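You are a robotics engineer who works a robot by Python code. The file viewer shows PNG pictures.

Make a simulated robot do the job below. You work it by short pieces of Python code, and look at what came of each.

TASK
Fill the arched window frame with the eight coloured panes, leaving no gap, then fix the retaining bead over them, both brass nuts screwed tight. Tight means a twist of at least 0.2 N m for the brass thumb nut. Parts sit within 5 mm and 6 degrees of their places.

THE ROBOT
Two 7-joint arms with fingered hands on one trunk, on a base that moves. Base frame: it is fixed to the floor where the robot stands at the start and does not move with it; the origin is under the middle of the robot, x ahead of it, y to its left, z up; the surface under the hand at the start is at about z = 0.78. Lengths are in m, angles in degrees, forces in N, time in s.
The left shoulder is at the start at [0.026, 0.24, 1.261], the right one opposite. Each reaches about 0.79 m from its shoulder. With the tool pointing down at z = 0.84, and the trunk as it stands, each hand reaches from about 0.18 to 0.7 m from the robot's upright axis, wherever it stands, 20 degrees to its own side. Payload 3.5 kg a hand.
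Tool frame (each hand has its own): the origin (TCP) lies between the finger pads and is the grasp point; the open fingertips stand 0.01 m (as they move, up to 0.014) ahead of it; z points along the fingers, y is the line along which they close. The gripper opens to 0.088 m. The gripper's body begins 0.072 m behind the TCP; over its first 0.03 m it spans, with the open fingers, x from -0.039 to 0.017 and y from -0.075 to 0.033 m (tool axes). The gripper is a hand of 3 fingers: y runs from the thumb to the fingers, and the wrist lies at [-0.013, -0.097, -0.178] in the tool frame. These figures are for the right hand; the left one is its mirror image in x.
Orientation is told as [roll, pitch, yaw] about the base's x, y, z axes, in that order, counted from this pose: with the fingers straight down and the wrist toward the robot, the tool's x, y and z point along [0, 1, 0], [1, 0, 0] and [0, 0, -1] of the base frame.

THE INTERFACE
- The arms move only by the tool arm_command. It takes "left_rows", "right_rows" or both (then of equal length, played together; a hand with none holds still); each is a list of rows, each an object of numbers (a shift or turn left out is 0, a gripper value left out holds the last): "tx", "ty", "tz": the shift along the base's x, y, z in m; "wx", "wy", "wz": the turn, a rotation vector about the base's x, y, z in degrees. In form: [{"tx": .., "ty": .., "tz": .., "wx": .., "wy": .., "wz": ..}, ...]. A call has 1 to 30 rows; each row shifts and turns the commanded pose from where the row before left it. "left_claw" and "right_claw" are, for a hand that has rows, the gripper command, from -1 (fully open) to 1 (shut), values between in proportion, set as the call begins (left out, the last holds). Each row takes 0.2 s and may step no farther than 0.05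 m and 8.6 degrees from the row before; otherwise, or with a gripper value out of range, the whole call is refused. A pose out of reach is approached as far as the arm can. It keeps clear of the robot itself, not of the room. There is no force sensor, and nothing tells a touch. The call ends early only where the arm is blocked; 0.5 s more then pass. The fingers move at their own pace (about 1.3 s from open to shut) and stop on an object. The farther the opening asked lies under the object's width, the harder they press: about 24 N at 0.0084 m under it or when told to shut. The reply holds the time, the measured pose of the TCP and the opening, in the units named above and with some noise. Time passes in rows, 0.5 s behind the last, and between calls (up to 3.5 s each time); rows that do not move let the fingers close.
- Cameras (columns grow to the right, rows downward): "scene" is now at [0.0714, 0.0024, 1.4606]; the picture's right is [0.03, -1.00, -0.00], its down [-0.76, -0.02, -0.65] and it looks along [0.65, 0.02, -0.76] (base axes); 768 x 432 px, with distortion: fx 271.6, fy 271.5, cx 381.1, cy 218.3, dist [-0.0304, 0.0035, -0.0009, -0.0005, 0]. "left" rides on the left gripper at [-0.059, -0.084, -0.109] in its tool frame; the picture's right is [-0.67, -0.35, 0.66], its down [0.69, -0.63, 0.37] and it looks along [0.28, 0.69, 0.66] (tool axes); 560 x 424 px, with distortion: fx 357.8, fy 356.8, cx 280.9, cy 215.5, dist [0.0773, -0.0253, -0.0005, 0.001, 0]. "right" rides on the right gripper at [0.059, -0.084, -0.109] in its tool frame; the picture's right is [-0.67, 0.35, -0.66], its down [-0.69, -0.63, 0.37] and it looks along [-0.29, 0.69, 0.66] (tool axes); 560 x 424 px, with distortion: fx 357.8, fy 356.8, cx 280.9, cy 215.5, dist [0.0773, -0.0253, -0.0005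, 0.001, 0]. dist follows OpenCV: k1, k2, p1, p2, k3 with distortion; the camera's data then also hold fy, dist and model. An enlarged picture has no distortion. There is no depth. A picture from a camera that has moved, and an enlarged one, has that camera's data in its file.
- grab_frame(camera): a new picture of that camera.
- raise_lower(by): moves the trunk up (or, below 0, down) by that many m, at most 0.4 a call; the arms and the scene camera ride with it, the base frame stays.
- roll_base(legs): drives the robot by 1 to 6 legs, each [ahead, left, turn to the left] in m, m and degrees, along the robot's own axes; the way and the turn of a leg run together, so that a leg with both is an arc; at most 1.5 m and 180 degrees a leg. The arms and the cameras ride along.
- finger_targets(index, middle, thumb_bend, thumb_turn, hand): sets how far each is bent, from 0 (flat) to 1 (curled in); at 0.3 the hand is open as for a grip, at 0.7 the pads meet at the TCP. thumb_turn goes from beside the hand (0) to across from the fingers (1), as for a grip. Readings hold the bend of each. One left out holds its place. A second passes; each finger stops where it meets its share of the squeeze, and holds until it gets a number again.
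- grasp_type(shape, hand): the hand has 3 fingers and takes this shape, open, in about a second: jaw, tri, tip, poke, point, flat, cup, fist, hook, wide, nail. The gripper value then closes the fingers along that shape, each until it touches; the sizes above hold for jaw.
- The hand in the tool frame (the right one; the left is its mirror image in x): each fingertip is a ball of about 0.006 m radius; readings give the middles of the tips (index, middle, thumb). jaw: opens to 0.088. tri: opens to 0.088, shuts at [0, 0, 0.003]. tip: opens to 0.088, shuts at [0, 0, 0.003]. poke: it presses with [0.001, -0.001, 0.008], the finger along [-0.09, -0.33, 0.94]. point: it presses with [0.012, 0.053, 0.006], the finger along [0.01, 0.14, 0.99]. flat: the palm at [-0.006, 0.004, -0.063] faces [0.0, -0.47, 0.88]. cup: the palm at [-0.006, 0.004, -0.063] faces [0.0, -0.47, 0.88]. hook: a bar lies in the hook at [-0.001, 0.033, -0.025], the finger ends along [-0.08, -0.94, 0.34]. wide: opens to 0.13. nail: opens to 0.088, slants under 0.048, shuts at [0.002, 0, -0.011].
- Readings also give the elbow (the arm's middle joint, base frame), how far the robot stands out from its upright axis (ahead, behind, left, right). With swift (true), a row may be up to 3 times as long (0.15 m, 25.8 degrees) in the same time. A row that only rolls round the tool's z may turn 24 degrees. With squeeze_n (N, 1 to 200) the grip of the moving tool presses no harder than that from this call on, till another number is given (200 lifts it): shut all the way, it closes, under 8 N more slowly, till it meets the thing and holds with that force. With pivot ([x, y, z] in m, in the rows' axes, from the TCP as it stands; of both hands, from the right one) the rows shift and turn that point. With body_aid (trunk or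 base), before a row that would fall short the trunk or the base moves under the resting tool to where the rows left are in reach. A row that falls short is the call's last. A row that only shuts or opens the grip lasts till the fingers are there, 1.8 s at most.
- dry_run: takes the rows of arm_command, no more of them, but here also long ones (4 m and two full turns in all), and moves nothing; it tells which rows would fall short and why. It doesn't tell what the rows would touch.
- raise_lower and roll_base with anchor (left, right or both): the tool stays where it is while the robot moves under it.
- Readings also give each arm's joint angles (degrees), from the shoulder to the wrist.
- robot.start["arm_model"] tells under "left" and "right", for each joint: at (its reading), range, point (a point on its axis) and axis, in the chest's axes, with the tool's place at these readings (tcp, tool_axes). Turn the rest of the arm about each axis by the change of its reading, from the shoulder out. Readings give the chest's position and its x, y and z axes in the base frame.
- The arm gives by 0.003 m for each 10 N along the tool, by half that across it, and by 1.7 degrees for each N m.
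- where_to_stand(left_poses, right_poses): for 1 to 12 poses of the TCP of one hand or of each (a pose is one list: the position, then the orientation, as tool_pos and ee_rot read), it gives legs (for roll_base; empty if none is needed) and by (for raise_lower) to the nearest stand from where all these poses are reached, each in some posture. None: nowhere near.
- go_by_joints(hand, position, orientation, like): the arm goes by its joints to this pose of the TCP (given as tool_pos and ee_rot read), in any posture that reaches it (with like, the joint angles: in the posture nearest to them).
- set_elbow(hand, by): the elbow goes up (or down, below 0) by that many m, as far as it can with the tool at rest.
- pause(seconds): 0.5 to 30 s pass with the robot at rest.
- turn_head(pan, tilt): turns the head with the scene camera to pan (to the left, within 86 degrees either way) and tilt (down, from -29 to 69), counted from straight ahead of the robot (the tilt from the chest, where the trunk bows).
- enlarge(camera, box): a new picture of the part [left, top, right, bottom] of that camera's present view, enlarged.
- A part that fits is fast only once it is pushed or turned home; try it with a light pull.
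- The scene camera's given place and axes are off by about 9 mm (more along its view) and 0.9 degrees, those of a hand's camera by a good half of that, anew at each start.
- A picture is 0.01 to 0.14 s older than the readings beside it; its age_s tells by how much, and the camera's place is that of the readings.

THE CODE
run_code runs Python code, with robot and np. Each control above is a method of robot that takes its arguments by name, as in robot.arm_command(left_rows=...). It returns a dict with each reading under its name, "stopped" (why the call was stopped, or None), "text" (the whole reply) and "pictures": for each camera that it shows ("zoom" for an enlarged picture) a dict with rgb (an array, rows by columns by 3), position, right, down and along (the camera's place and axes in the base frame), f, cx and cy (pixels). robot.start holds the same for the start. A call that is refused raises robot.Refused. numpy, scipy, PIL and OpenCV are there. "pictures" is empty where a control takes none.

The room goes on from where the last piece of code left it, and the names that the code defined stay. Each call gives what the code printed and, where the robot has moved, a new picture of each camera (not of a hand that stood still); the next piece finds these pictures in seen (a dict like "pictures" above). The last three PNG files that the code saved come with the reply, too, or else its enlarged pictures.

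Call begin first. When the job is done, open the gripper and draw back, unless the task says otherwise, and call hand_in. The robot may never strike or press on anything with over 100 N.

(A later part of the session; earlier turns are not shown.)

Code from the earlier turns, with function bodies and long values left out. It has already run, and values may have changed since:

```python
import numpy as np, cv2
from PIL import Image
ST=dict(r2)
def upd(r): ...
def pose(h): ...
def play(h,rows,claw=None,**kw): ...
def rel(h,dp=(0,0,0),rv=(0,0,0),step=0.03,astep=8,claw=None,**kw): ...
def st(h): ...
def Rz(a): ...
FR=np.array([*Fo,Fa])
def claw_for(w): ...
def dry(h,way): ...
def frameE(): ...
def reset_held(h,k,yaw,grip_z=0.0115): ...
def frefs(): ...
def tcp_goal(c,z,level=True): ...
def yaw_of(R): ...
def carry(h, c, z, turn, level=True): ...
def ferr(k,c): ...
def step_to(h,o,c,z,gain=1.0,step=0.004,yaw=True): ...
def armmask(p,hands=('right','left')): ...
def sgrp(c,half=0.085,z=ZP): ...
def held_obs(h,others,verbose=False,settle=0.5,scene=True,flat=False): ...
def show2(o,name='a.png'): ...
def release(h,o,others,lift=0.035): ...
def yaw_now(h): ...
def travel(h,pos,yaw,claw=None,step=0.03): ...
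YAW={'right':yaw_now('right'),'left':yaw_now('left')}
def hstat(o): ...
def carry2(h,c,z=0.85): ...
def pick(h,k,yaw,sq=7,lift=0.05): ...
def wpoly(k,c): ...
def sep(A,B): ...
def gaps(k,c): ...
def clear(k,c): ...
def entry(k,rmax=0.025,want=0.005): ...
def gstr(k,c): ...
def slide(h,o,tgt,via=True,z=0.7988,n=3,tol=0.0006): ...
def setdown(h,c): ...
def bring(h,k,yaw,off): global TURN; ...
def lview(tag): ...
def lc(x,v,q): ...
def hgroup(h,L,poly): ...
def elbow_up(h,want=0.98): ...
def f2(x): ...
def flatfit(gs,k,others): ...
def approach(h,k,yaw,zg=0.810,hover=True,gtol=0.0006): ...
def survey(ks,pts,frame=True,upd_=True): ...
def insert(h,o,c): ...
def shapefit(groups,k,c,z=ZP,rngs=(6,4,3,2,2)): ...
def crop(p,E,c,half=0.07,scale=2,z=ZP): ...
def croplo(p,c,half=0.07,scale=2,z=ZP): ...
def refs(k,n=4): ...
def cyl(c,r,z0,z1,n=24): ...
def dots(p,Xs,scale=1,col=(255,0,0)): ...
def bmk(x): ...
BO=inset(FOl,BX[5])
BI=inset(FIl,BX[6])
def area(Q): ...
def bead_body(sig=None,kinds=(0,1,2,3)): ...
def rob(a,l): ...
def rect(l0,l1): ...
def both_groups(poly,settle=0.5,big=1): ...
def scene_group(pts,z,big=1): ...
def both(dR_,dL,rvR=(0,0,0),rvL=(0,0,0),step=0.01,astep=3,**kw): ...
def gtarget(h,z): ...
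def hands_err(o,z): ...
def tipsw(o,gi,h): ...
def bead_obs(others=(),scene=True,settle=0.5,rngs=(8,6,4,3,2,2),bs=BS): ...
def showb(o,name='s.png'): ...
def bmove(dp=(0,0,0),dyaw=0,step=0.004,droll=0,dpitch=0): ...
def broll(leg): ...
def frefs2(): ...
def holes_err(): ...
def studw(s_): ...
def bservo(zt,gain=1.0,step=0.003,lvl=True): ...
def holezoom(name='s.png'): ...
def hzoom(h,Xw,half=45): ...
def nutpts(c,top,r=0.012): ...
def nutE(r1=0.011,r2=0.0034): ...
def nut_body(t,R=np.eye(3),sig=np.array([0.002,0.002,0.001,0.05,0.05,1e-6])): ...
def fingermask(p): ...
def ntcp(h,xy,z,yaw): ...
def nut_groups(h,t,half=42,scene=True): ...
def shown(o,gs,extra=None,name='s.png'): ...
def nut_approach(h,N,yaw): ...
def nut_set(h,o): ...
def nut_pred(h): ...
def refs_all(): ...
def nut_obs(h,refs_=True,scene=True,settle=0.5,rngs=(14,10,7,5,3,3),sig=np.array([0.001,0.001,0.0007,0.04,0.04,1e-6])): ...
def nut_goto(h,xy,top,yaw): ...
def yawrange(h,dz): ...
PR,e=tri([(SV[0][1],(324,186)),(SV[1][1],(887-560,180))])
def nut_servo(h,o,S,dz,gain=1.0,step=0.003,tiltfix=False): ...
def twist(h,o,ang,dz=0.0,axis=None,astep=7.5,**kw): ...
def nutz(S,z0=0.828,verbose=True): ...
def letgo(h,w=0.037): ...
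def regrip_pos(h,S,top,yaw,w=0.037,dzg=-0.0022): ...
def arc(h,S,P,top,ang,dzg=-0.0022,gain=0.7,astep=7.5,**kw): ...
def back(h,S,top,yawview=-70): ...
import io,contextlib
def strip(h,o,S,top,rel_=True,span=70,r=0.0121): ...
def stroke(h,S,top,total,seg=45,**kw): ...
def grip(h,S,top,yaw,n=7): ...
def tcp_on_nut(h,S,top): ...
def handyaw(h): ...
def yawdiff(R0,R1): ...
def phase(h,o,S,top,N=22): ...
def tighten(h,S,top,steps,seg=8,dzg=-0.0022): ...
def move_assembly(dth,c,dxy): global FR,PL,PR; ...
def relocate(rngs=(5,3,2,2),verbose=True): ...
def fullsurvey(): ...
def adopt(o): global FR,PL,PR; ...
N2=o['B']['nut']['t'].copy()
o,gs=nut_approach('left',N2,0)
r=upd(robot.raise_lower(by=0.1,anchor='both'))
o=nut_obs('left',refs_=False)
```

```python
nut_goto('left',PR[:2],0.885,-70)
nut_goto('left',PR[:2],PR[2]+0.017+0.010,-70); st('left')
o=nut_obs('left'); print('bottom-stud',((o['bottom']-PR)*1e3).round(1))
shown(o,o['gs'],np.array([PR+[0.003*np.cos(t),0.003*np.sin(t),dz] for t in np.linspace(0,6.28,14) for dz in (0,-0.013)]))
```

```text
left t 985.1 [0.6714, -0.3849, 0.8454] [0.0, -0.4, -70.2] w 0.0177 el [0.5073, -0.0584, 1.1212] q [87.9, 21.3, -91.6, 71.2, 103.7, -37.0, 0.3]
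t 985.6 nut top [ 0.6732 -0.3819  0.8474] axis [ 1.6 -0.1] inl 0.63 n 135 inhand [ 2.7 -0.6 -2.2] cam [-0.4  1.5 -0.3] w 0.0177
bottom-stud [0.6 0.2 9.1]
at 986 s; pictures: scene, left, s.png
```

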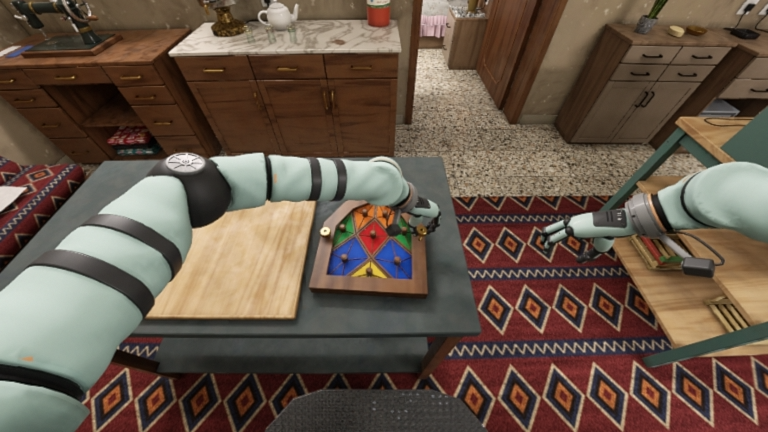

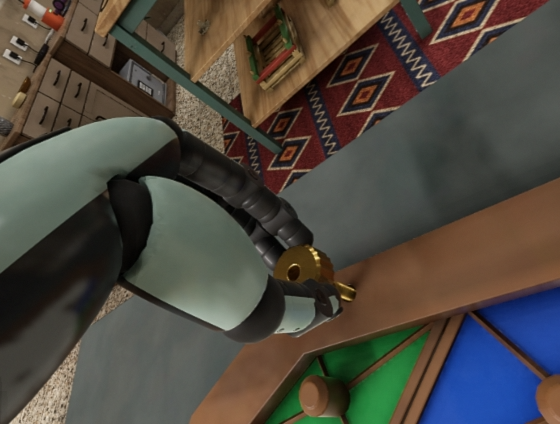

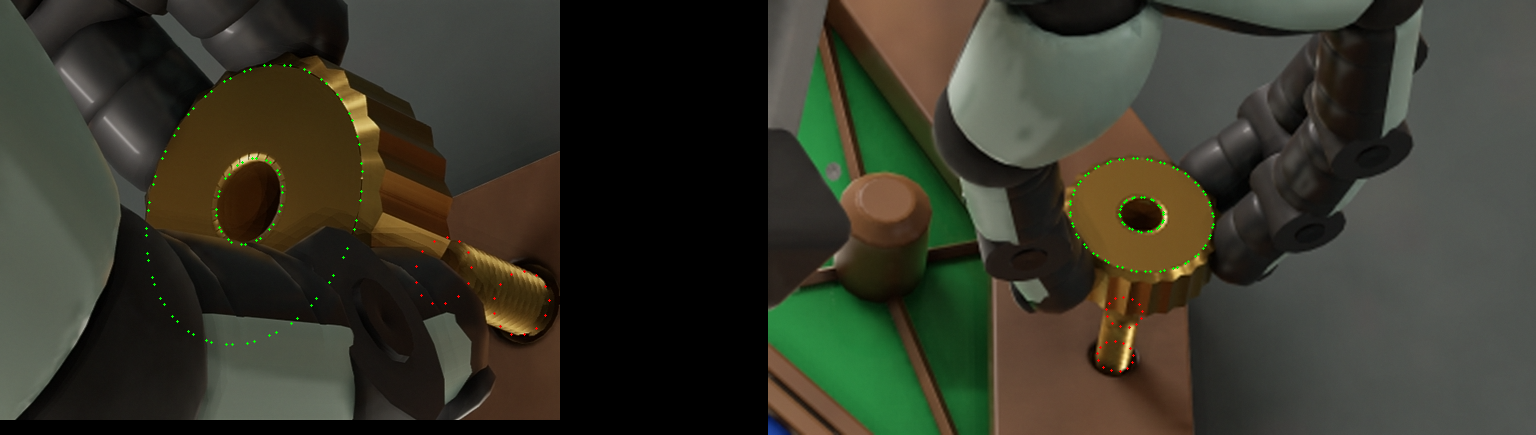

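```python
for dz in (0.004,0.0015):
    o=nut_servo('left',o,PR,dz,gain=0.8)
for k in range(3):
    if np.linalg.norm((o['bottom']-PR)[:2])<0.0007: break
    o=nut_servo('left',o,PR,0.0015,gain=0.8)
for dz in (-0.001,-0.0035):
    o=nut_servo('left',o,PR,dz,gain=0.5)
shown(o,o['gs'])
```

```text
t 986.8 nut top [ 0.6732 -0.383   0.8431] axis [0.5 0.7] inl 0.53 n 133 inhand [ 2.9 -0.9 -2. ] cam [0.  0.9 0.5] w 0.0187
   bottom-stud [ 1.  -1.1  4.7]
t 988.0 nut top [ 0.6722 -0.3816  0.8403] axis [0.4 1. ] inl 0.54 n 134 inhand [ 2.7 -1.1 -1.6] cam [-0.2  0.3  0.6] w 0.0187
   bottom-stud [0.  0.1 1.9]
t 989.2 nut top [ 0.6724 -0.3822  0.8379] axis [0.6 2.1] inl 0.44 n 141 inhand [ 2.6 -2.5 -3.9] cam [ 1.1 -0.9  0.6] w 0.0176
   bottom-stud [ 0.1 -0.8 -0.5]
t 990.5 nut top [ 0.6713 -0.3808  0.8337] axis [-0.3  0.8] inl 0.64 n 137 inhand [ 2.5 -1.4 -2.5] cam [-0.2  1.6  0.2] w 0.0176
   bottom-stud [-0.7  1.1 -4.6]
at 990 s; pictures: scene, left, s.png
```

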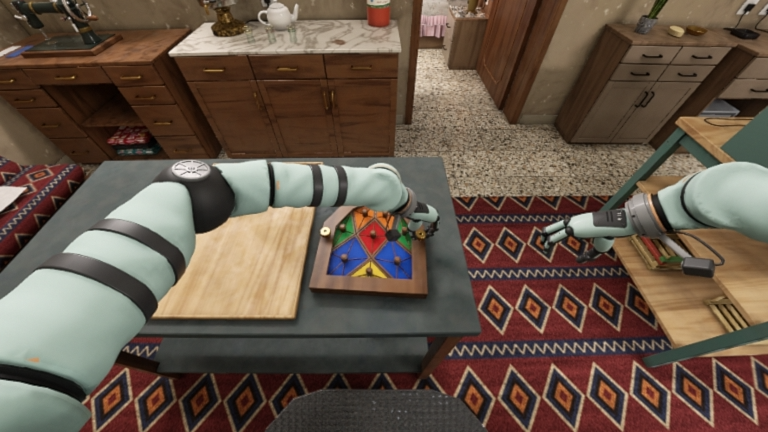

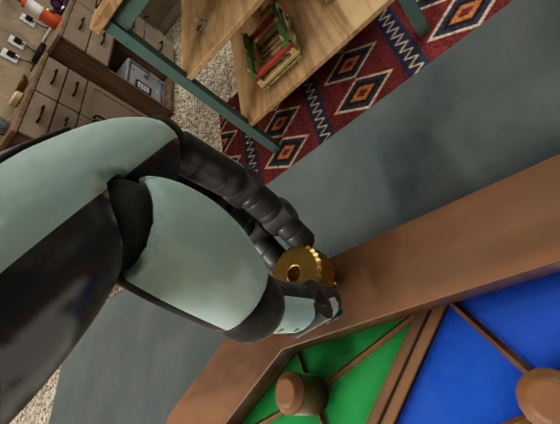

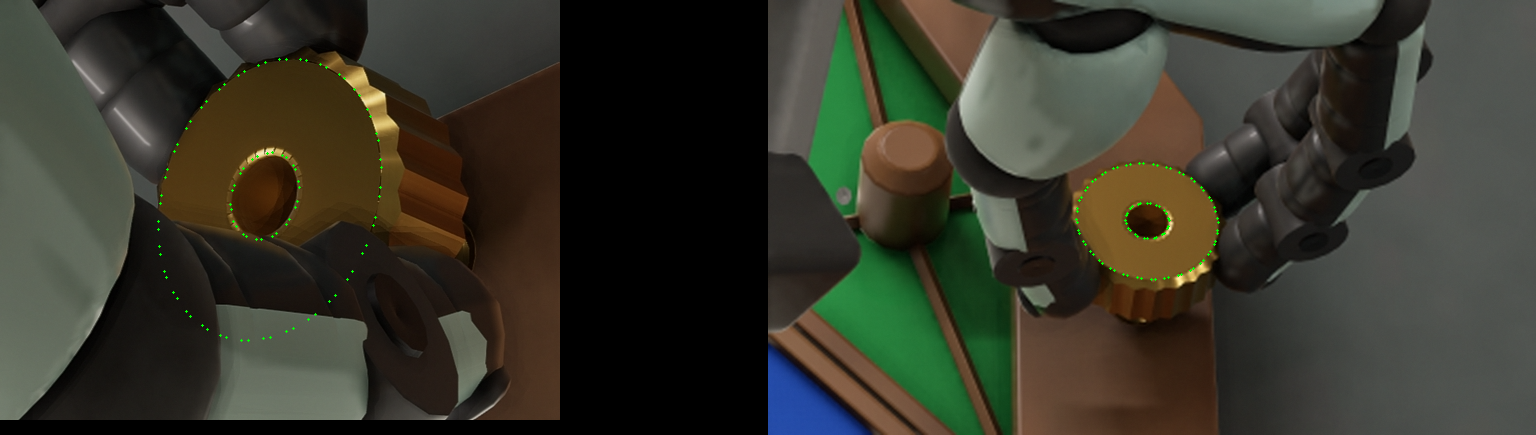

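```python
for dz in (-0.0075,-0.0095,-0.0102):
    o=nut_servo('left',o,PR,dz,gain=0.5); print('   tcp',o['G'][0]['pos'].round(4))
a=nutz(PR,0.829)
shown(o,o['gs'])
```

```text
t 991.6 nut top [ 0.6714 -0.3817  0.8306] axis [0.6 1.2] inl 0.58 n 132 inhand [ 2.9 -0.5 -2.1] cam [0.5 0.8 0.7] w 0.0173
   bottom-stud [-0.9  0.  -7.8]
   tcp [ 0.6689 -0.3832  0.8285]
t 992.4 nut top [ 0.6718 -0.3819  0.8301] axis [0.5 1.2] inl 0.58 n 132 inhand [ 3.8  0.  -2.2] cam [-0.7  1.2  0. ] w 0.0182
   bottom-stud [-0.5 -0.2 -8.3]
   tcp [ 0.6682 -0.3831  0.8278]
t 993.3 nut top [ 0.6721 -0.382   0.8297] axis [0.3 1.1] inl 0.56 n 136 inhand [ 3.6  0.1 -2.2] cam [-0.8  1.2  0. ] w 0.0183
   bottom-stud [-0.1 -0.3 -8.7]
   tcp [ 0.6687 -0.3831  0.8275]
  nutz t=993.3 top z 0.82925  lateral [-0.03 -0.17] inl 0.60 n 88
at 993 s; pictures: scene, left, s.png
```

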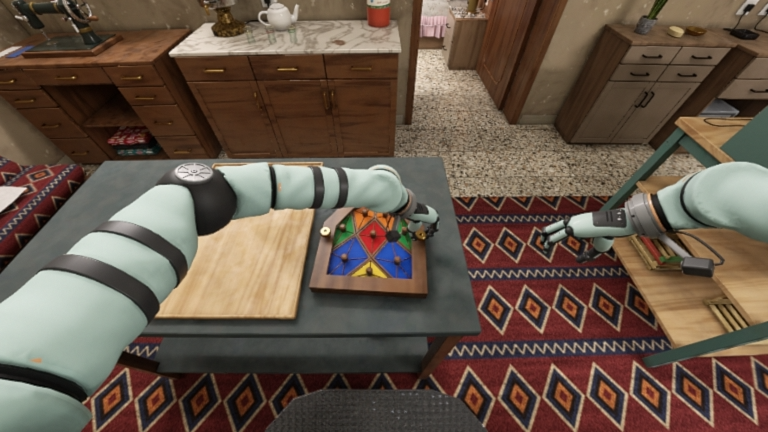

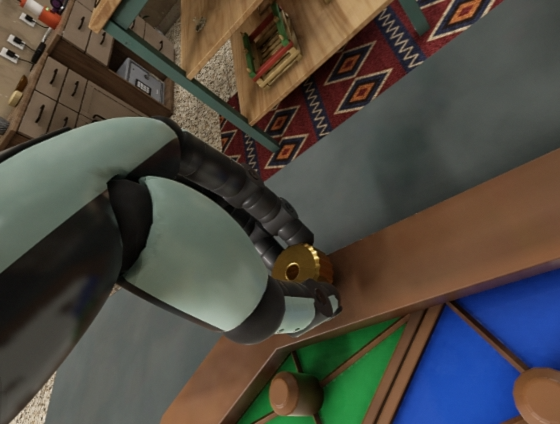

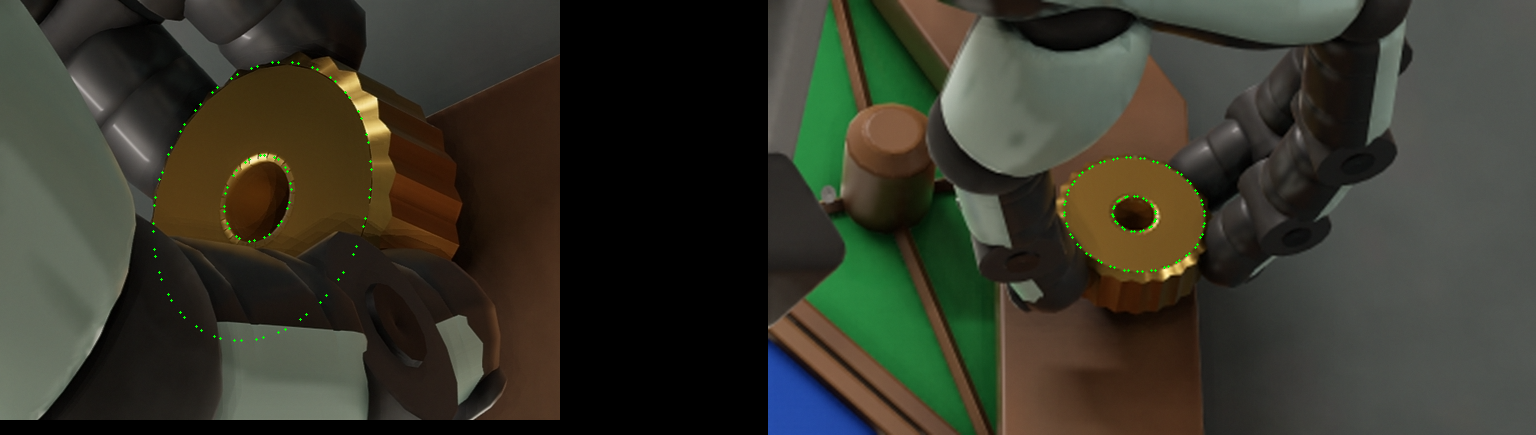

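```python
top=0.8293
o,top=stroke('left',PR,top,45)
letgo('left'); rel('left',[0,0,0.05],step=0.008)
travel('left',(0.62,-0.02,0.92),-70); upd(robot.pause(seconds=0.5))
a=nutz(PR,top); top=a['X'][2]
for y in (200,180,160,140,100,0,-20,-40,-60,-80):
    print(y,dry('right',[((PR[0],PR[1],0.88),70),((PR[0],PR[1],0.827),70),((PR[0],PR[1],0.827),y)])[:160])
Image.fromarray(a['s']['rgb']).save('t.png')
```

```text
yaw -115 [  -0.2   -0.1 -114.9] err [-0.3  0.1 -0.6] inl 0.35 w 0.0165 az-yaw 212.0
  nutz t=1002.9 top z 0.82926  lateral [-0.02 -0.1 ] inl 0.65 n 92
200 every row is in reach
180 every row is in reach
160 every row is in reach
140 every row is in reach
100 every row is in reach
0 every row is in reach
-20 every row is in reach
-40 every row is in reach
-60 every row is in reach
-80 every row is in reach
at 1003 s; pictures: scene, left, u.png, t.png
```

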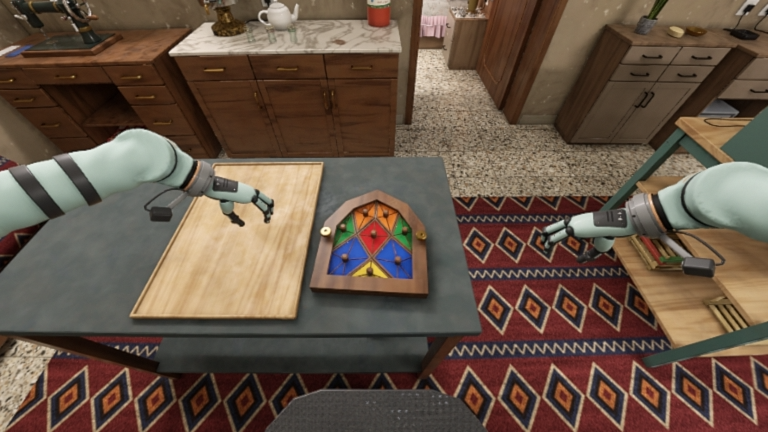

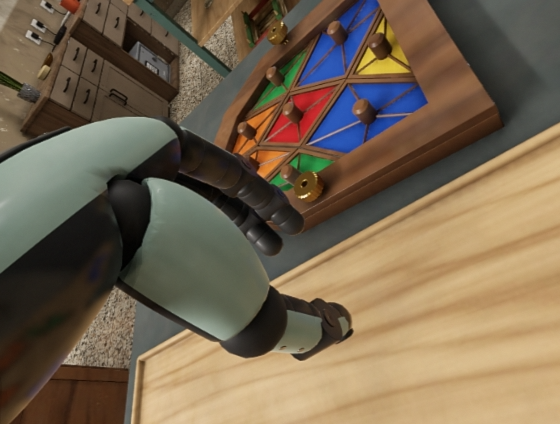

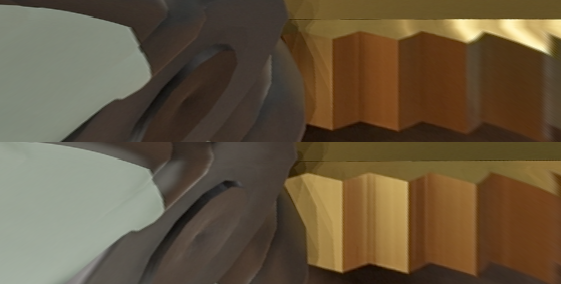

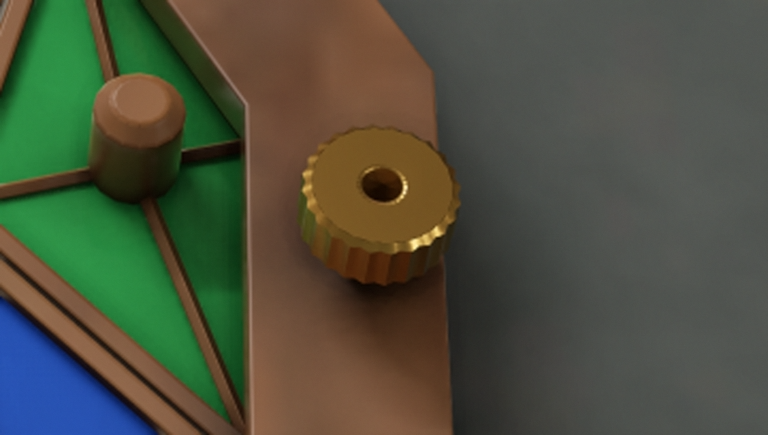

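```python
travel('right',(PR[0],PR[1],0.89),70,claw=claw_for(0.037))
o=regrip_pos('right',PR,top,180); st('right')
shown(o,o['gs'])
```

```text
0 inl 0.46 [ -0.1  -0.3 -18.9] [-0.2 -0.5 -0.9]
   1 inl 0.47 [ 0.5  0.1 -6.2] [-0.7  0.3 -0.7]
   2 inl 0.44 [-0.6 -1.2 -1.1] [-0.5  0.2 -1.1]
   3 inl 0.45 [ 0.4 -0.  -0.7] [-0.5 -0.2 -1.3]
right t 1013.7 [0.6717, -0.3838, 0.829] [0.0, 0.1, 180.0] w 0.0359 el [0.5194, -0.508, 1.0685] q [76.6, 15.4, -61.7, 33.2, 144.7, -140.0, -90.3]
at 1014 s; pictures: scene, right, s.png
```

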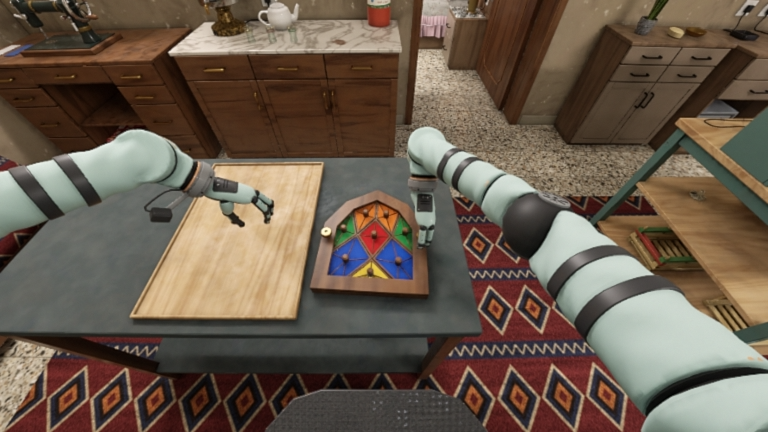

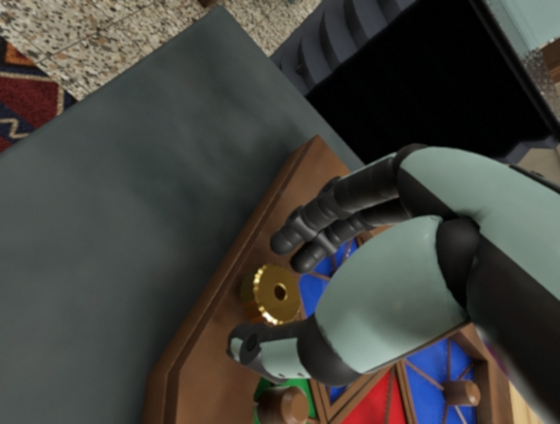

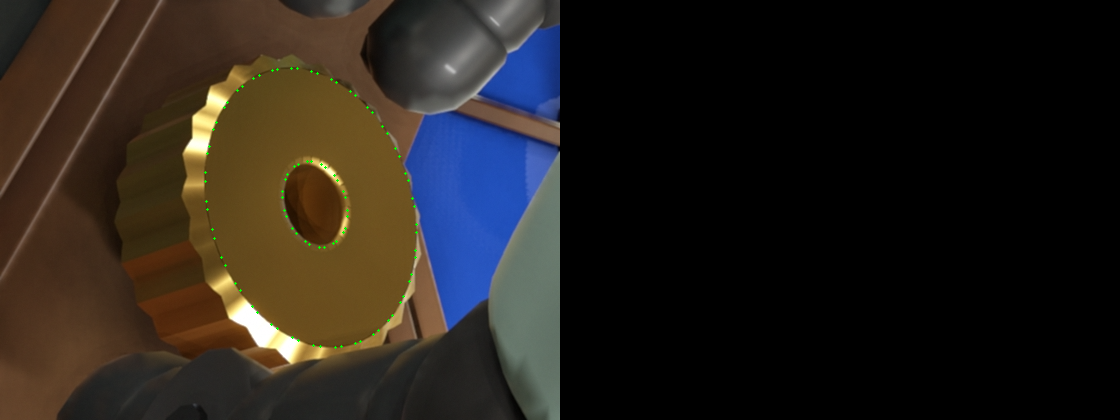

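```python
play('right',[{'tz':0.0}]*4,claw=1,squeeze_n=7); play('right',[{'tz':0.0}]*3); st('right')
o,top=stroke('right',PR,top,225); st('right')
a=back('right',PR,top,yawview=100); top=a['X'][2]
Image.fromarray(a['s']['rgb']).save('t.png')
```

```text
right t 1016.2 [0.6714, -0.384, 0.8289] [0.0, 0.2, -180.0] w 0.018 el [0.5194, -0.508, 1.0685] q [76.6, 15.4, -61.7, 33.2, 144.7, -140.0, -90.3]
  yaw 135 [  0.4   0.1 135.3] err [ 0.4 -1.2  0.7] inl 0.56 w 0.0174 az-yaw 143.1
  yaw 90 [ 0.1 -0.2 90.2] err [-1.   0.9  0.3] inl 0.41 w 0.0183 az-yaw 142.8
  yaw 45 [-0.1 -0.3 45.3] err [ 0.1 -0.   0.1] inl 0.51 w 0.0181 az-yaw 143.2
  yaw 0 [0.  0.1 0.1] err [ 0.8  0.1 -0.1] inl 0.51 w 0.0178 az-yaw 142.7
  yaw -45 [ -0.2   0.  -45. ] err [ 0.4  0.5 -1. ] inl 0.53 w 0.0176 az-yaw 142.5
right t 1024.0 [0.6738, -0.3799, 0.8249] [-0.2, 0.0, -45.0] w 0.0176 el [0.4446, -0.5648, 0.9473] q [48.0, 16.2, -43.7, 90.5, 61.5, -146.5, 153.2]
  nutz t=1032.8 top z 0.82861  lateral [-0.02 -0.08] inl 0.70 n 92
at 1033 s; pictures: scene, right, u.png, t.png
```

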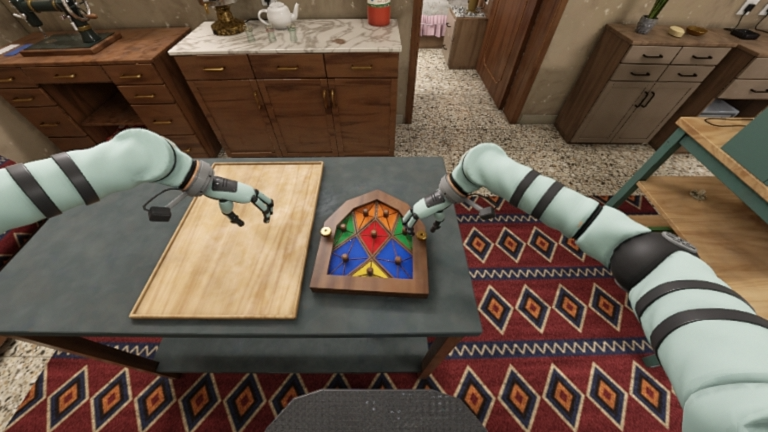

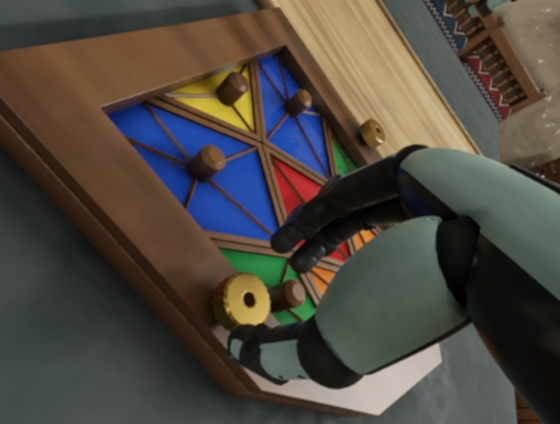

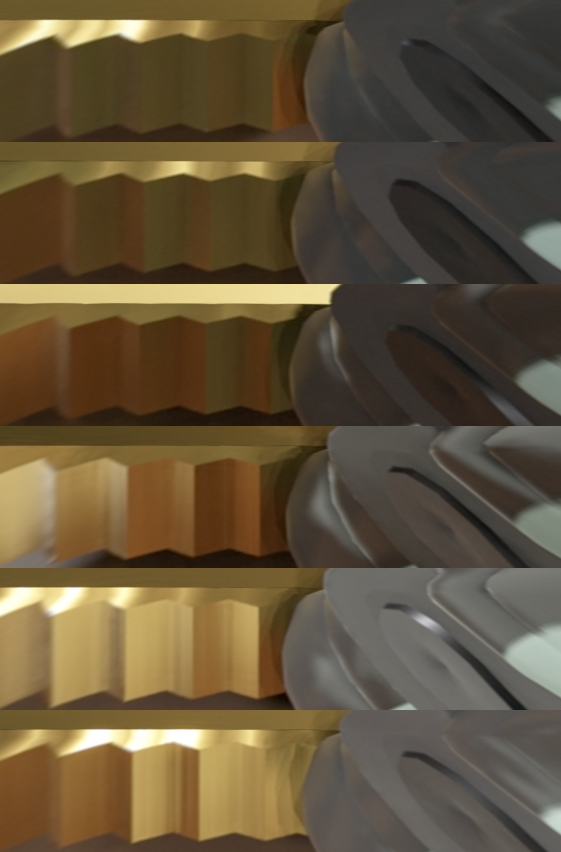

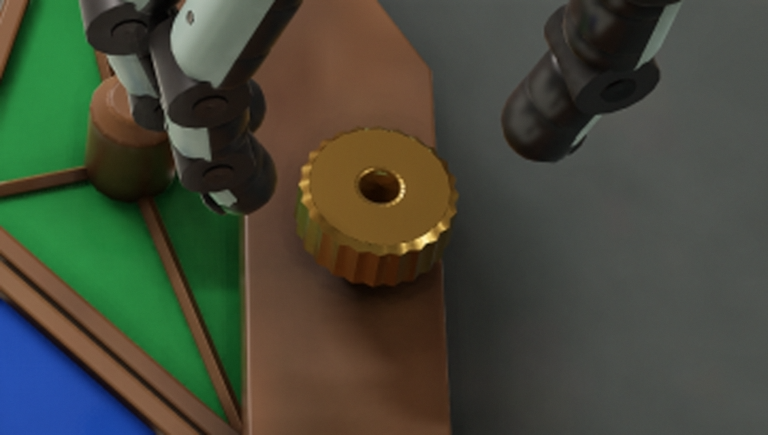

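```python
for k in range(3):
    grip('right',PR,top,180)
    with contextlib.redirect_stdout(io.StringIO()) as f_: o,top=stroke('right',PR,top,225)
    print([l.split('err')[1].split('inl')[0] if 'err' in l else l for l in f_.getvalue().strip().split('\n')],ST['right_elbow'])
    a=back('right',PR,top,yawview=100); top=a['X'][2]
    relocate()
Image.fromarray(a['s']['rgb']).save('t.png')
```

```text
4 inl 0.45 [-0.6 -0.6 -0.2] [-0.1  0.5 -1.3]
[' [1.1 1.3 0.4] ', ' [ 0.  -0.4  0.2] ', ' [-0.2  0.1  0.9] ', ' [-0.8  0.2  0.1] ', ' [-0.   0.9  0.3] '] [0.4294, -0.5504, 0.9311]
  nutz t=1060.3 top z 0.82802  lateral [-0.01 -0.07] inl 0.70 n 92
  frame moved [0.1 0. ] mm 0.01 deg inl {'bead': np.float64(0.92), 'F': np.float64(0.99), 'B2': np.float64(0.99), 'G2': np.float64(0.87), 'O1': np.float64(0.96), 'O2': np.float64(0.97), 'G1': np.float64(0.86), 'B1': np.float64(0.98), 'R': np.float64(0.98), 'Y': np.float64(1.0)}
   2 inl 0.62 [-0.5 -0.  -0.8] [-0.5  0.3 -0.6]
[' [-0.1  0.3  1.5] ', ' [-1.  -0.8  1.3] ', ' [ 0.7  0.2 -0.8] ', ' [-0.2  0.2 -0.2] ', ' [0.7 1.  0.9] '] [0.4294, -0.5458, 0.93]
  nutz t=1084.9 top z 0.82734  lateral [-0.01 -0.07] inl 0.70 n 92
  frame moved [-0.1  0. ] mm -0.02 deg inl {'bead': np.float64(0.93), 'F': np.float64(1.0), 'B2': np.float64(0.99), 'G2': np.float64(0.85), 'O1': np.float64(0.98), 'O2': np.float64(0.96), 'G1': np.float64(0.86), 'B1': np.float64(0.98), 'R': np.float64(0.97), 'Y': np.float64(1.0)}
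   3 inl 0.54 [-0.4  0.4  0.2] [-0.7  0.5 -0.7]
[' [-0.8 -0.9  0.2] ', ' [-0.8  0.3  0.9] ', ' [1.2 1.5 0.4] ', ' [ 1.2 -1.   0.2] ', ' [ 1.4 -0.3  0.5] '] [0.4235, -0.5403, 0.9298]
  nutz t=1110.2 top z 0.82670  lateral [-0.03 -0.13] inl 0.65 n 92
  frame moved [-0.2 -0.2] mm -0.12 deg inl {'bead': np.float64(0.93), 'F': np.float64(0.99), 'B2': np.float64(0.99), 'G2': np.float64(0.84), 'O1': np.float64(0.97), 'O2': np.float64(0.95), 'G1': np.float64(0.87), 'B1': np.float64(0.99), 'R': np.float64(0.97), 'Y': np.float64(1.0)}
at 1110 s; pictures: scene, u.png, t.png
```

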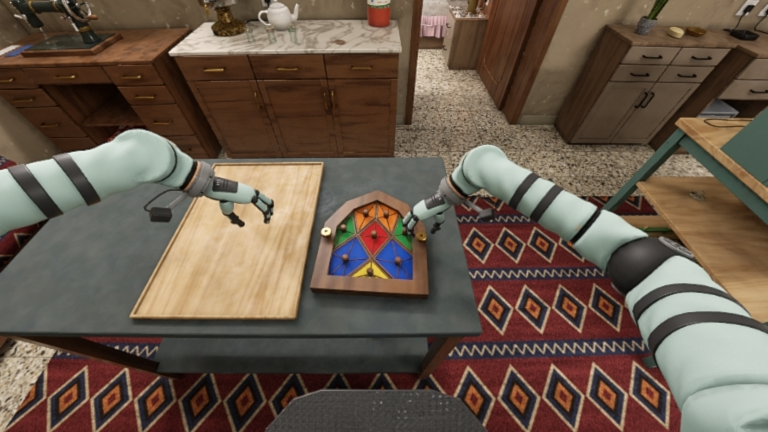

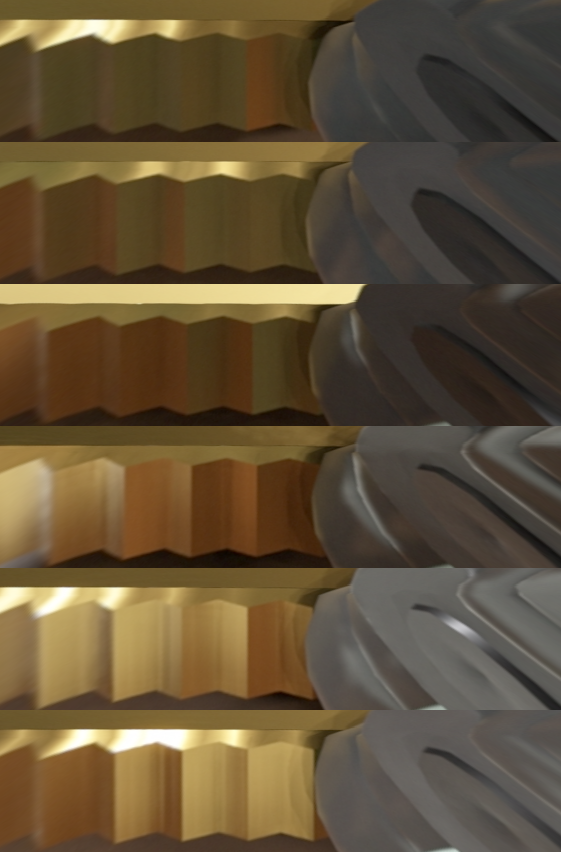

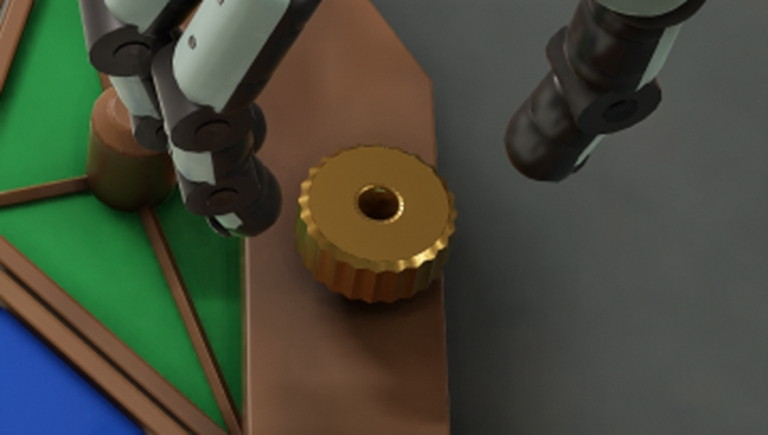

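```python
grip('right',PR,top,180)
with contextlib.redirect_stdout(io.StringIO()) as f_: o,top=stroke('right',PR,top,225)
print([l.split('err')[1].split('inl')[0] if 'err' in l else l for l in f_.getvalue().strip().split('\n')],ST['right_elbow'])
a=back('right',PR,top,yawview=100); top=a['X'][2]
relocate(verbose=False)
print(BI.round(4).tolist(),BO.round(4).tolist())
W=lambda x,y,z=0.8085: np.array([*(Rz(FR[2])@np.array([x,y,0]))[:2]+FR[:2],z])
HP=W((BI[:,0].min()+BO[:,0].min())/2,0.0); print(HP)
print(dry('left',[((HP[0],HP[1],0.88),-90),((HP[0],HP[1],0.812),-90)]))
```

```text
2 inl 0.50 [ 0.3 -0.5 -0.2] [-0.9  0.3 -0.6]
[' [-1.   0.6  0.1] ', ' [ 1.3 -0.8  0.7] ', ' [1.  1.  1.2] ', ' [-0.5 -0.2 -0.7] ', ' [0.5 0.1 0.7] '] [0.4205, -0.5405, 0.9262]
  nutz t=1135.2 top z 0.82607  lateral [-0.02 -0.11] inl 0.72 n 92
[[0.0055, 0.0971], [0.0055, -0.0971], [0.1444, -0.0971], [0.2053, -0.0605], [0.2412, 0.0], [0.2053, 0.0605], [0.1444, 0.0971]] [[-0.0269, 0.1296], [-0.0269, -0.1296], [0.1535, -0.1297], [0.2291, -0.0841], [0.279, 0.0], [0.2291, 0.0841], [0.1535, 0.1297]]
[ 0.5469 -0.2655  0.8085]
every row is in reach
at 1135 s; pictures: scene, u.png
```

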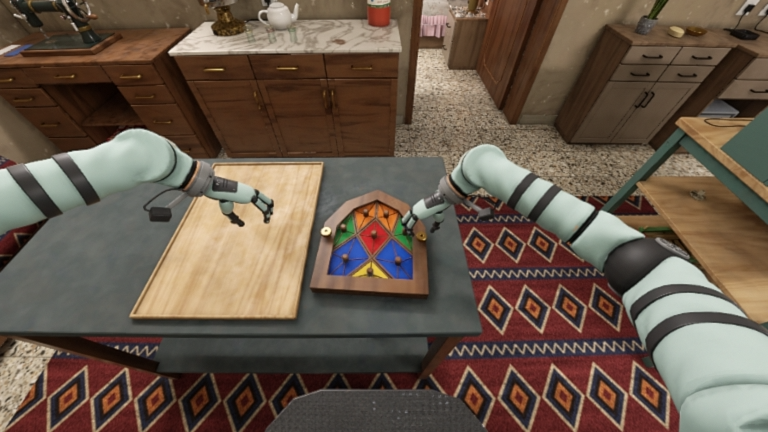

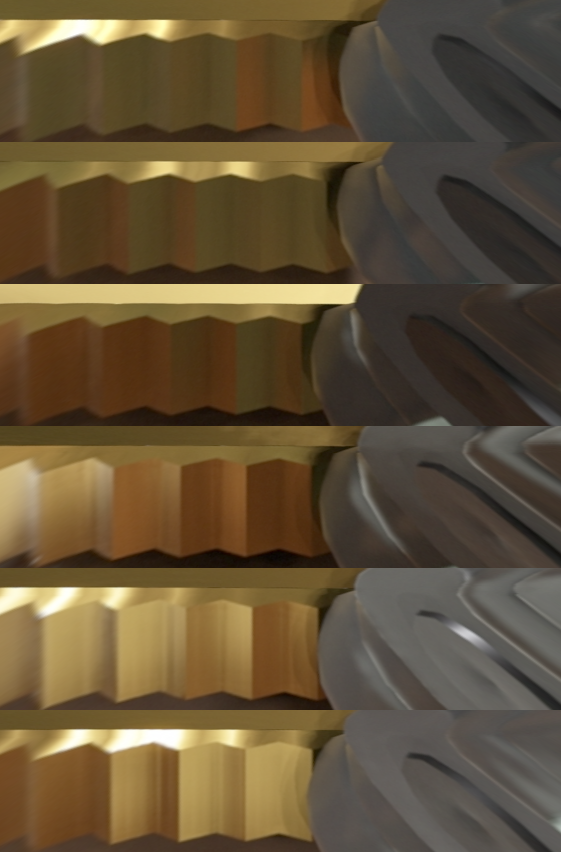

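```python
def seat(h,S,top,total,seg=25):
    P=360/22; o=tcp_on_nut(h,S,top); ph,qy,im=phase(h,o,S,top); ims=[im]; done=0; lag=0
    while done<total-1e-6:
        r=arc(h,S,o['G'][0]['pos'],top,-seg); done+=seg; top=max(0.8253,top-seg/360*0.001)
        o=tcp_on_nut(h,S,top); p2,qy,im=phase(h,o,S,top); ims.append(im)
        l=(p2-ph+seg+5)%P-5; ph=p2; lag+=l
        print('  yaw',YAW[h],ST[h+'_ee_rot'],'lag %.1f sum %.1f q %.2f'%(l,lag,qy),'thumb',ST[h+'_fingertips'][2],ST[h+'_bend'])
        if r['stopped'] or lag>7: break
    Image.fromarray(np.concatenate(ims,0)).save('u.png'); return o,top,lag
grip('right',PR,top,180)
o,top,lag=seat('right',PR,top,225)
```

```text
4 inl 0.58 [-0.3  0.5  0.2] [-0.4 -0.4 -1.4]
  yaw 155 [0.4, -0.1, 155.0] lag 0.4 sum 0.4 q 0.78 thumb [0.0012, -0.0165, 0.001] [0.63, 0.61, 0.61, 1.0]
  yaw 130 [0.0, -0.2, 129.6] lag 0.2 sum 0.6 q 0.72 thumb [0.0012, -0.0165, 0.001] [0.63, 0.61, 0.61, 1.0]
  yaw 105 [-0.1, 0.0, 104.8] lag 2.7 sum 3.3 q 0.57 thumb [-0.0007, -0.0167, 0.0032] [0.64, 0.62, 0.61, 1.0]
  yaw 80 [-0.1, 0.1, 79.9] lag -1.0 sum 2.3 q 0.63 thumb [-0.0007, -0.0167, 0.0032] [0.64, 0.63, 0.61, 1.0]
  yaw 55 [-0.1, 0.2, 54.9] lag 0.8 sum 3.1 q 0.56 thumb [-0.0007, -0.0167, 0.0032] [0.64, 0.63, 0.61, 1.0]
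  yaw 30 [-0.2, -0.2, 29.5] lag 1.4 sum 4.5 q 0.52 thumb [-0.0007, -0.0167, 0.0032] [0.64, 0.63, 0.61, 1.0]
  yaw 5 [-0.1, 0.0, 4.4] lag 1.0 sum 5.6 q 0.69 thumb [0.0012, -0.016, 0.0027] [0.63, 0.62, 0.61, 1.0]
  yaw -20 [-0.2, 0.1, -20.2] lag 0.1 sum 5.7 q 0.74 thumb [0.0012, -0.0157, 0.0022] [0.63, 0.62, 0.61, 1.0]
  yaw -45 [0.0, 0.2, -45.2] lag 2.6 sum 8.3 q 0.71 thumb [0.0008, -0.0166, 0.0022] [0.64, 0.62, 0.6, 1.0]
at 1156 s; pictures: scene, right, u.png
```

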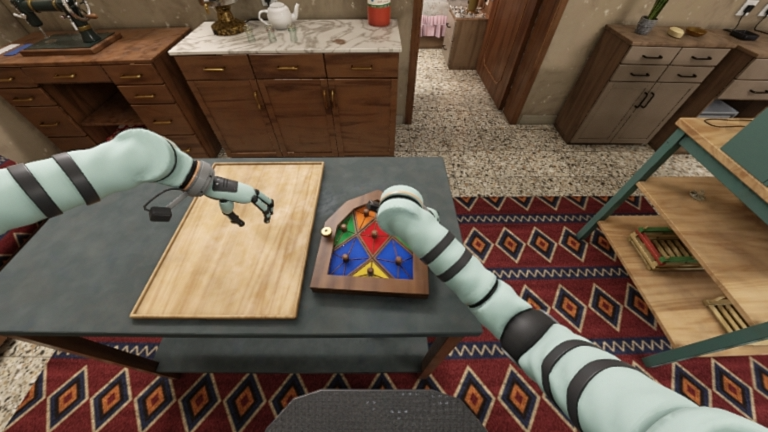

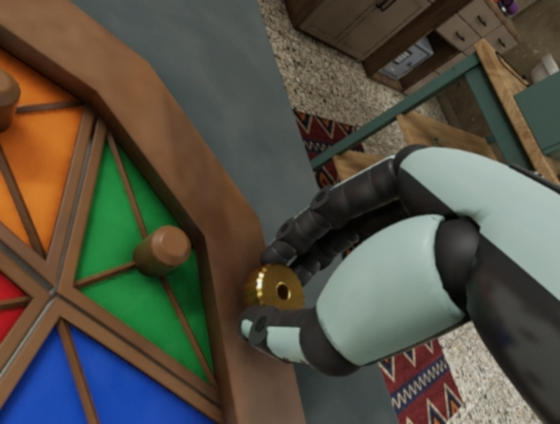

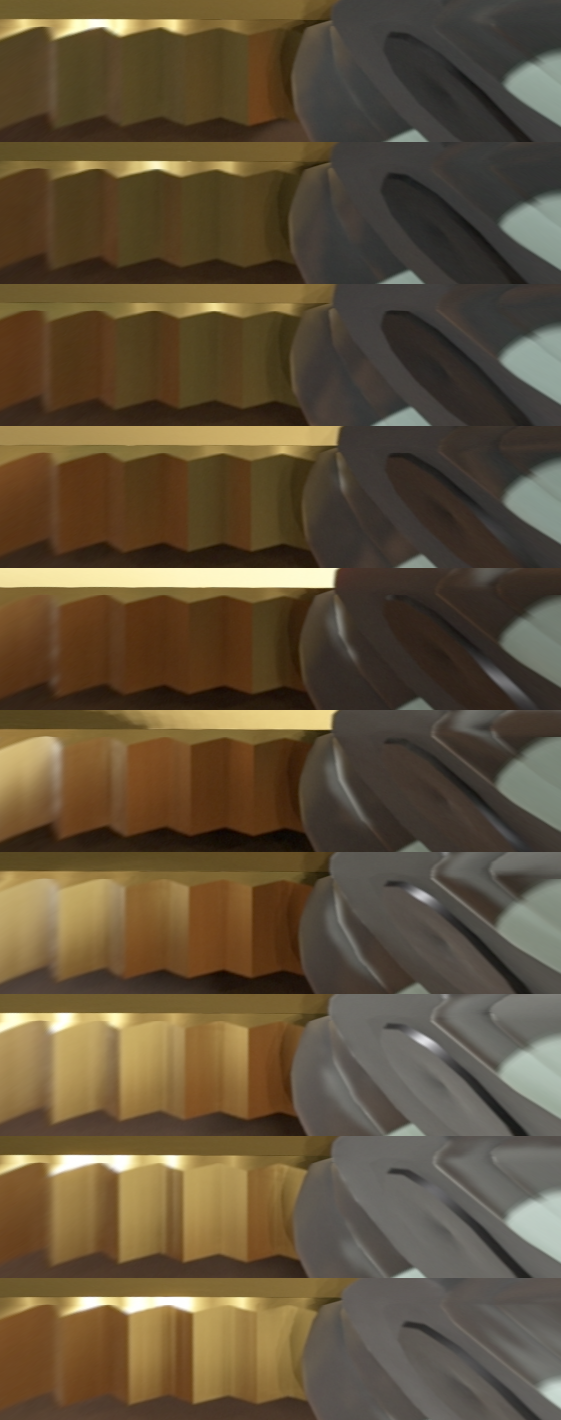

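```python
a=back('right',PR,top,yawview=100); top=a['X'][2]; relocate(verbose=False)
grip('right',PR,top,180)
o,top,lag=seat('right',PR,top,200)
```

```text
nutz t=1164.7 top z 0.82556  lateral [-0.04 -0.22] inl 0.68 n 92
   2 inl 0.52 [ 0.7 -0.2  0.5] [-1.  -0.  -0.8]
  yaw 155 [0.0, -0.2, 154.9] lag -1.1 sum -1.1 q 0.83 thumb [-0.0005, -0.0166, 0.0021] [0.63, 0.62, 0.6, 1.0]
  yaw 130 [0.2, 0.4, 129.9] lag -0.9 sum -2.0 q 0.63 thumb [-0.0012, -0.017, 0.0015] [0.63, 0.62, 0.6, 1.0]
  yaw 105 [0.0, -0.2, 104.8] lag -2.1 sum -4.1 q 0.44 thumb [-0.0012, -0.017, 0.0015] [0.63, 0.62, 0.6, 1.0]
  yaw 80 [0.4, 0.0, 79.7] lag 7.4 sum 3.4 q 0.36 thumb [-0.0009, -0.0183, 0.002] [0.62, 0.63, 0.6, 1.0]
  yaw 55 [-0.1, 0.2, 55.0] lag 9.9 sum 13.3 q 0.68 thumb [-0.0029, -0.0171, 0.002] [0.63, 0.63, 0.6, 1.0]
at 1180 s; pictures: scene, right, u.png
```

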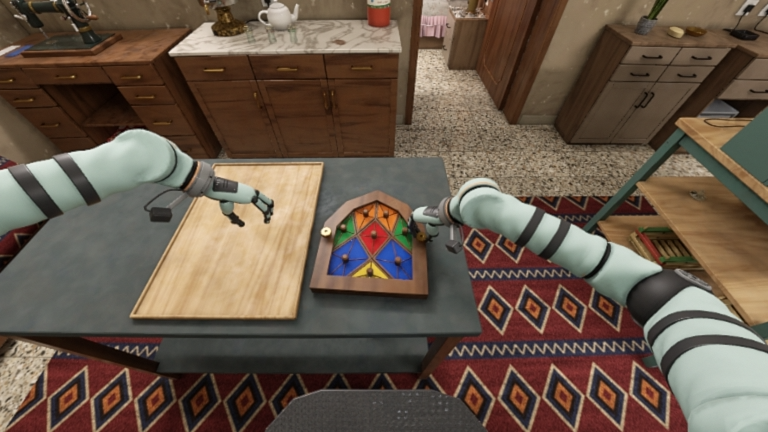

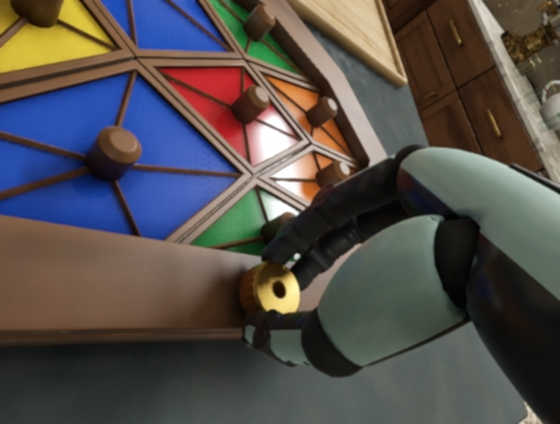

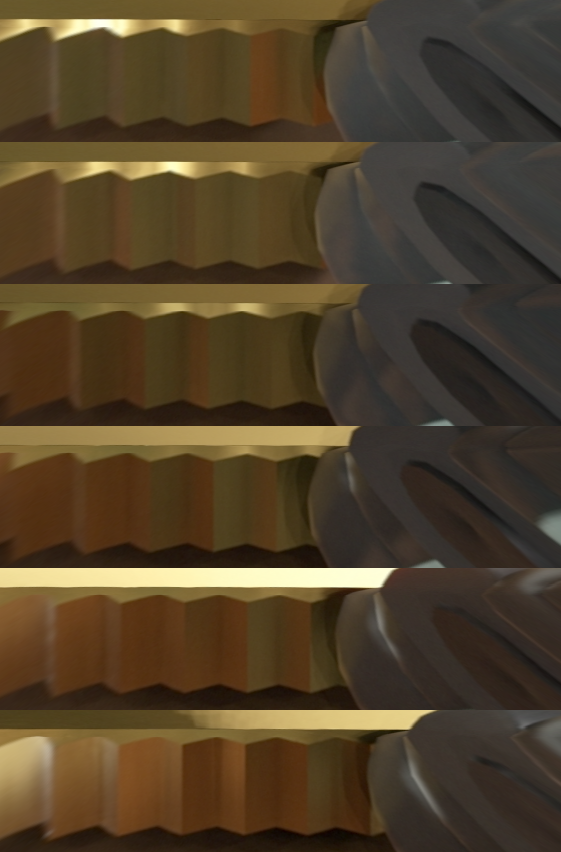

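```python
def springback(h,w=0.037):
    upd(robot.pause(seconds=0.5)); G0,Rc0=handyaw(h); e0=list(ST[h+'_ee_rot'])
    play(h,[{'tz':0.0}]*3); Ga,Rca=handyaw(h)
    print('  null move deg',yawdiff(Rc0,Rca).round(2),'mm',((Ga['pos']-G0['pos'])*1e3).round(2))
    letgo(h,w); upd(robot.pause(seconds=0.5)); G1,Rc1=handyaw(h); dy=yawdiff(Rca,Rc1)
    print('  spring back deg',dy.round(2),'-> %.2f N m'%(-dy[2]/1.7),'mm (tool)',(pose(h)[1].T@(G1['pos']-Ga['pos'])*1e3).round(2),e0,ST[h+'_ee_rot'])
    play(h,[{'tz':0.0}]*3); Gb,Rcb=handyaw(h)
    print('  null move deg',yawdiff(Rc1,Rcb).round(2),'mm',((Gb['pos']-G1['pos'])*1e3).round(2))
springback('right')
rel('right',[0,0,0.02],step=0.007); travel('right',ntcp('right',PR[:2],0.846,100),100); upd(robot.pause(seconds=0.5))
relocate(); a=nutz(PR,0.8253)
Image.fromarray(a['s']['rgb']).save('t.png')
```

```text
null move deg [ 0.  0. -0.] mm [-0.01  0.01  0.  ]
  spring back deg [ 0.01  0.08 -0.1 ] -> 0.06 N m mm (tool) [ 0.16  0.46 -0.56] [-0.1, 0.2, 55.0] [-0.1, 0.2, 55.0]
  null move deg [-0.  0. -0.] mm [-0.    0.   -0.02]
  frame moved [-0.   0.1] mm 0.01 deg inl {'bead': np.float64(0.85), 'F': np.float64(0.98), 'B2': np.float64(0.99), 'G2': np.float64(0.85), 'O1': np.float64(0.97), 'O2': np.float64(0.9), 'G1': np.float64(0.74), 'B1': np.float64(1.0), 'R': np.float64(0.94), 'Y': np.float64(1.0)}
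  nutz t=1188.6 top z 0.82559  lateral [-0.02 -0.11] inl 0.65 n 92
at 1189 s; pictures: scene, right, t.png
```

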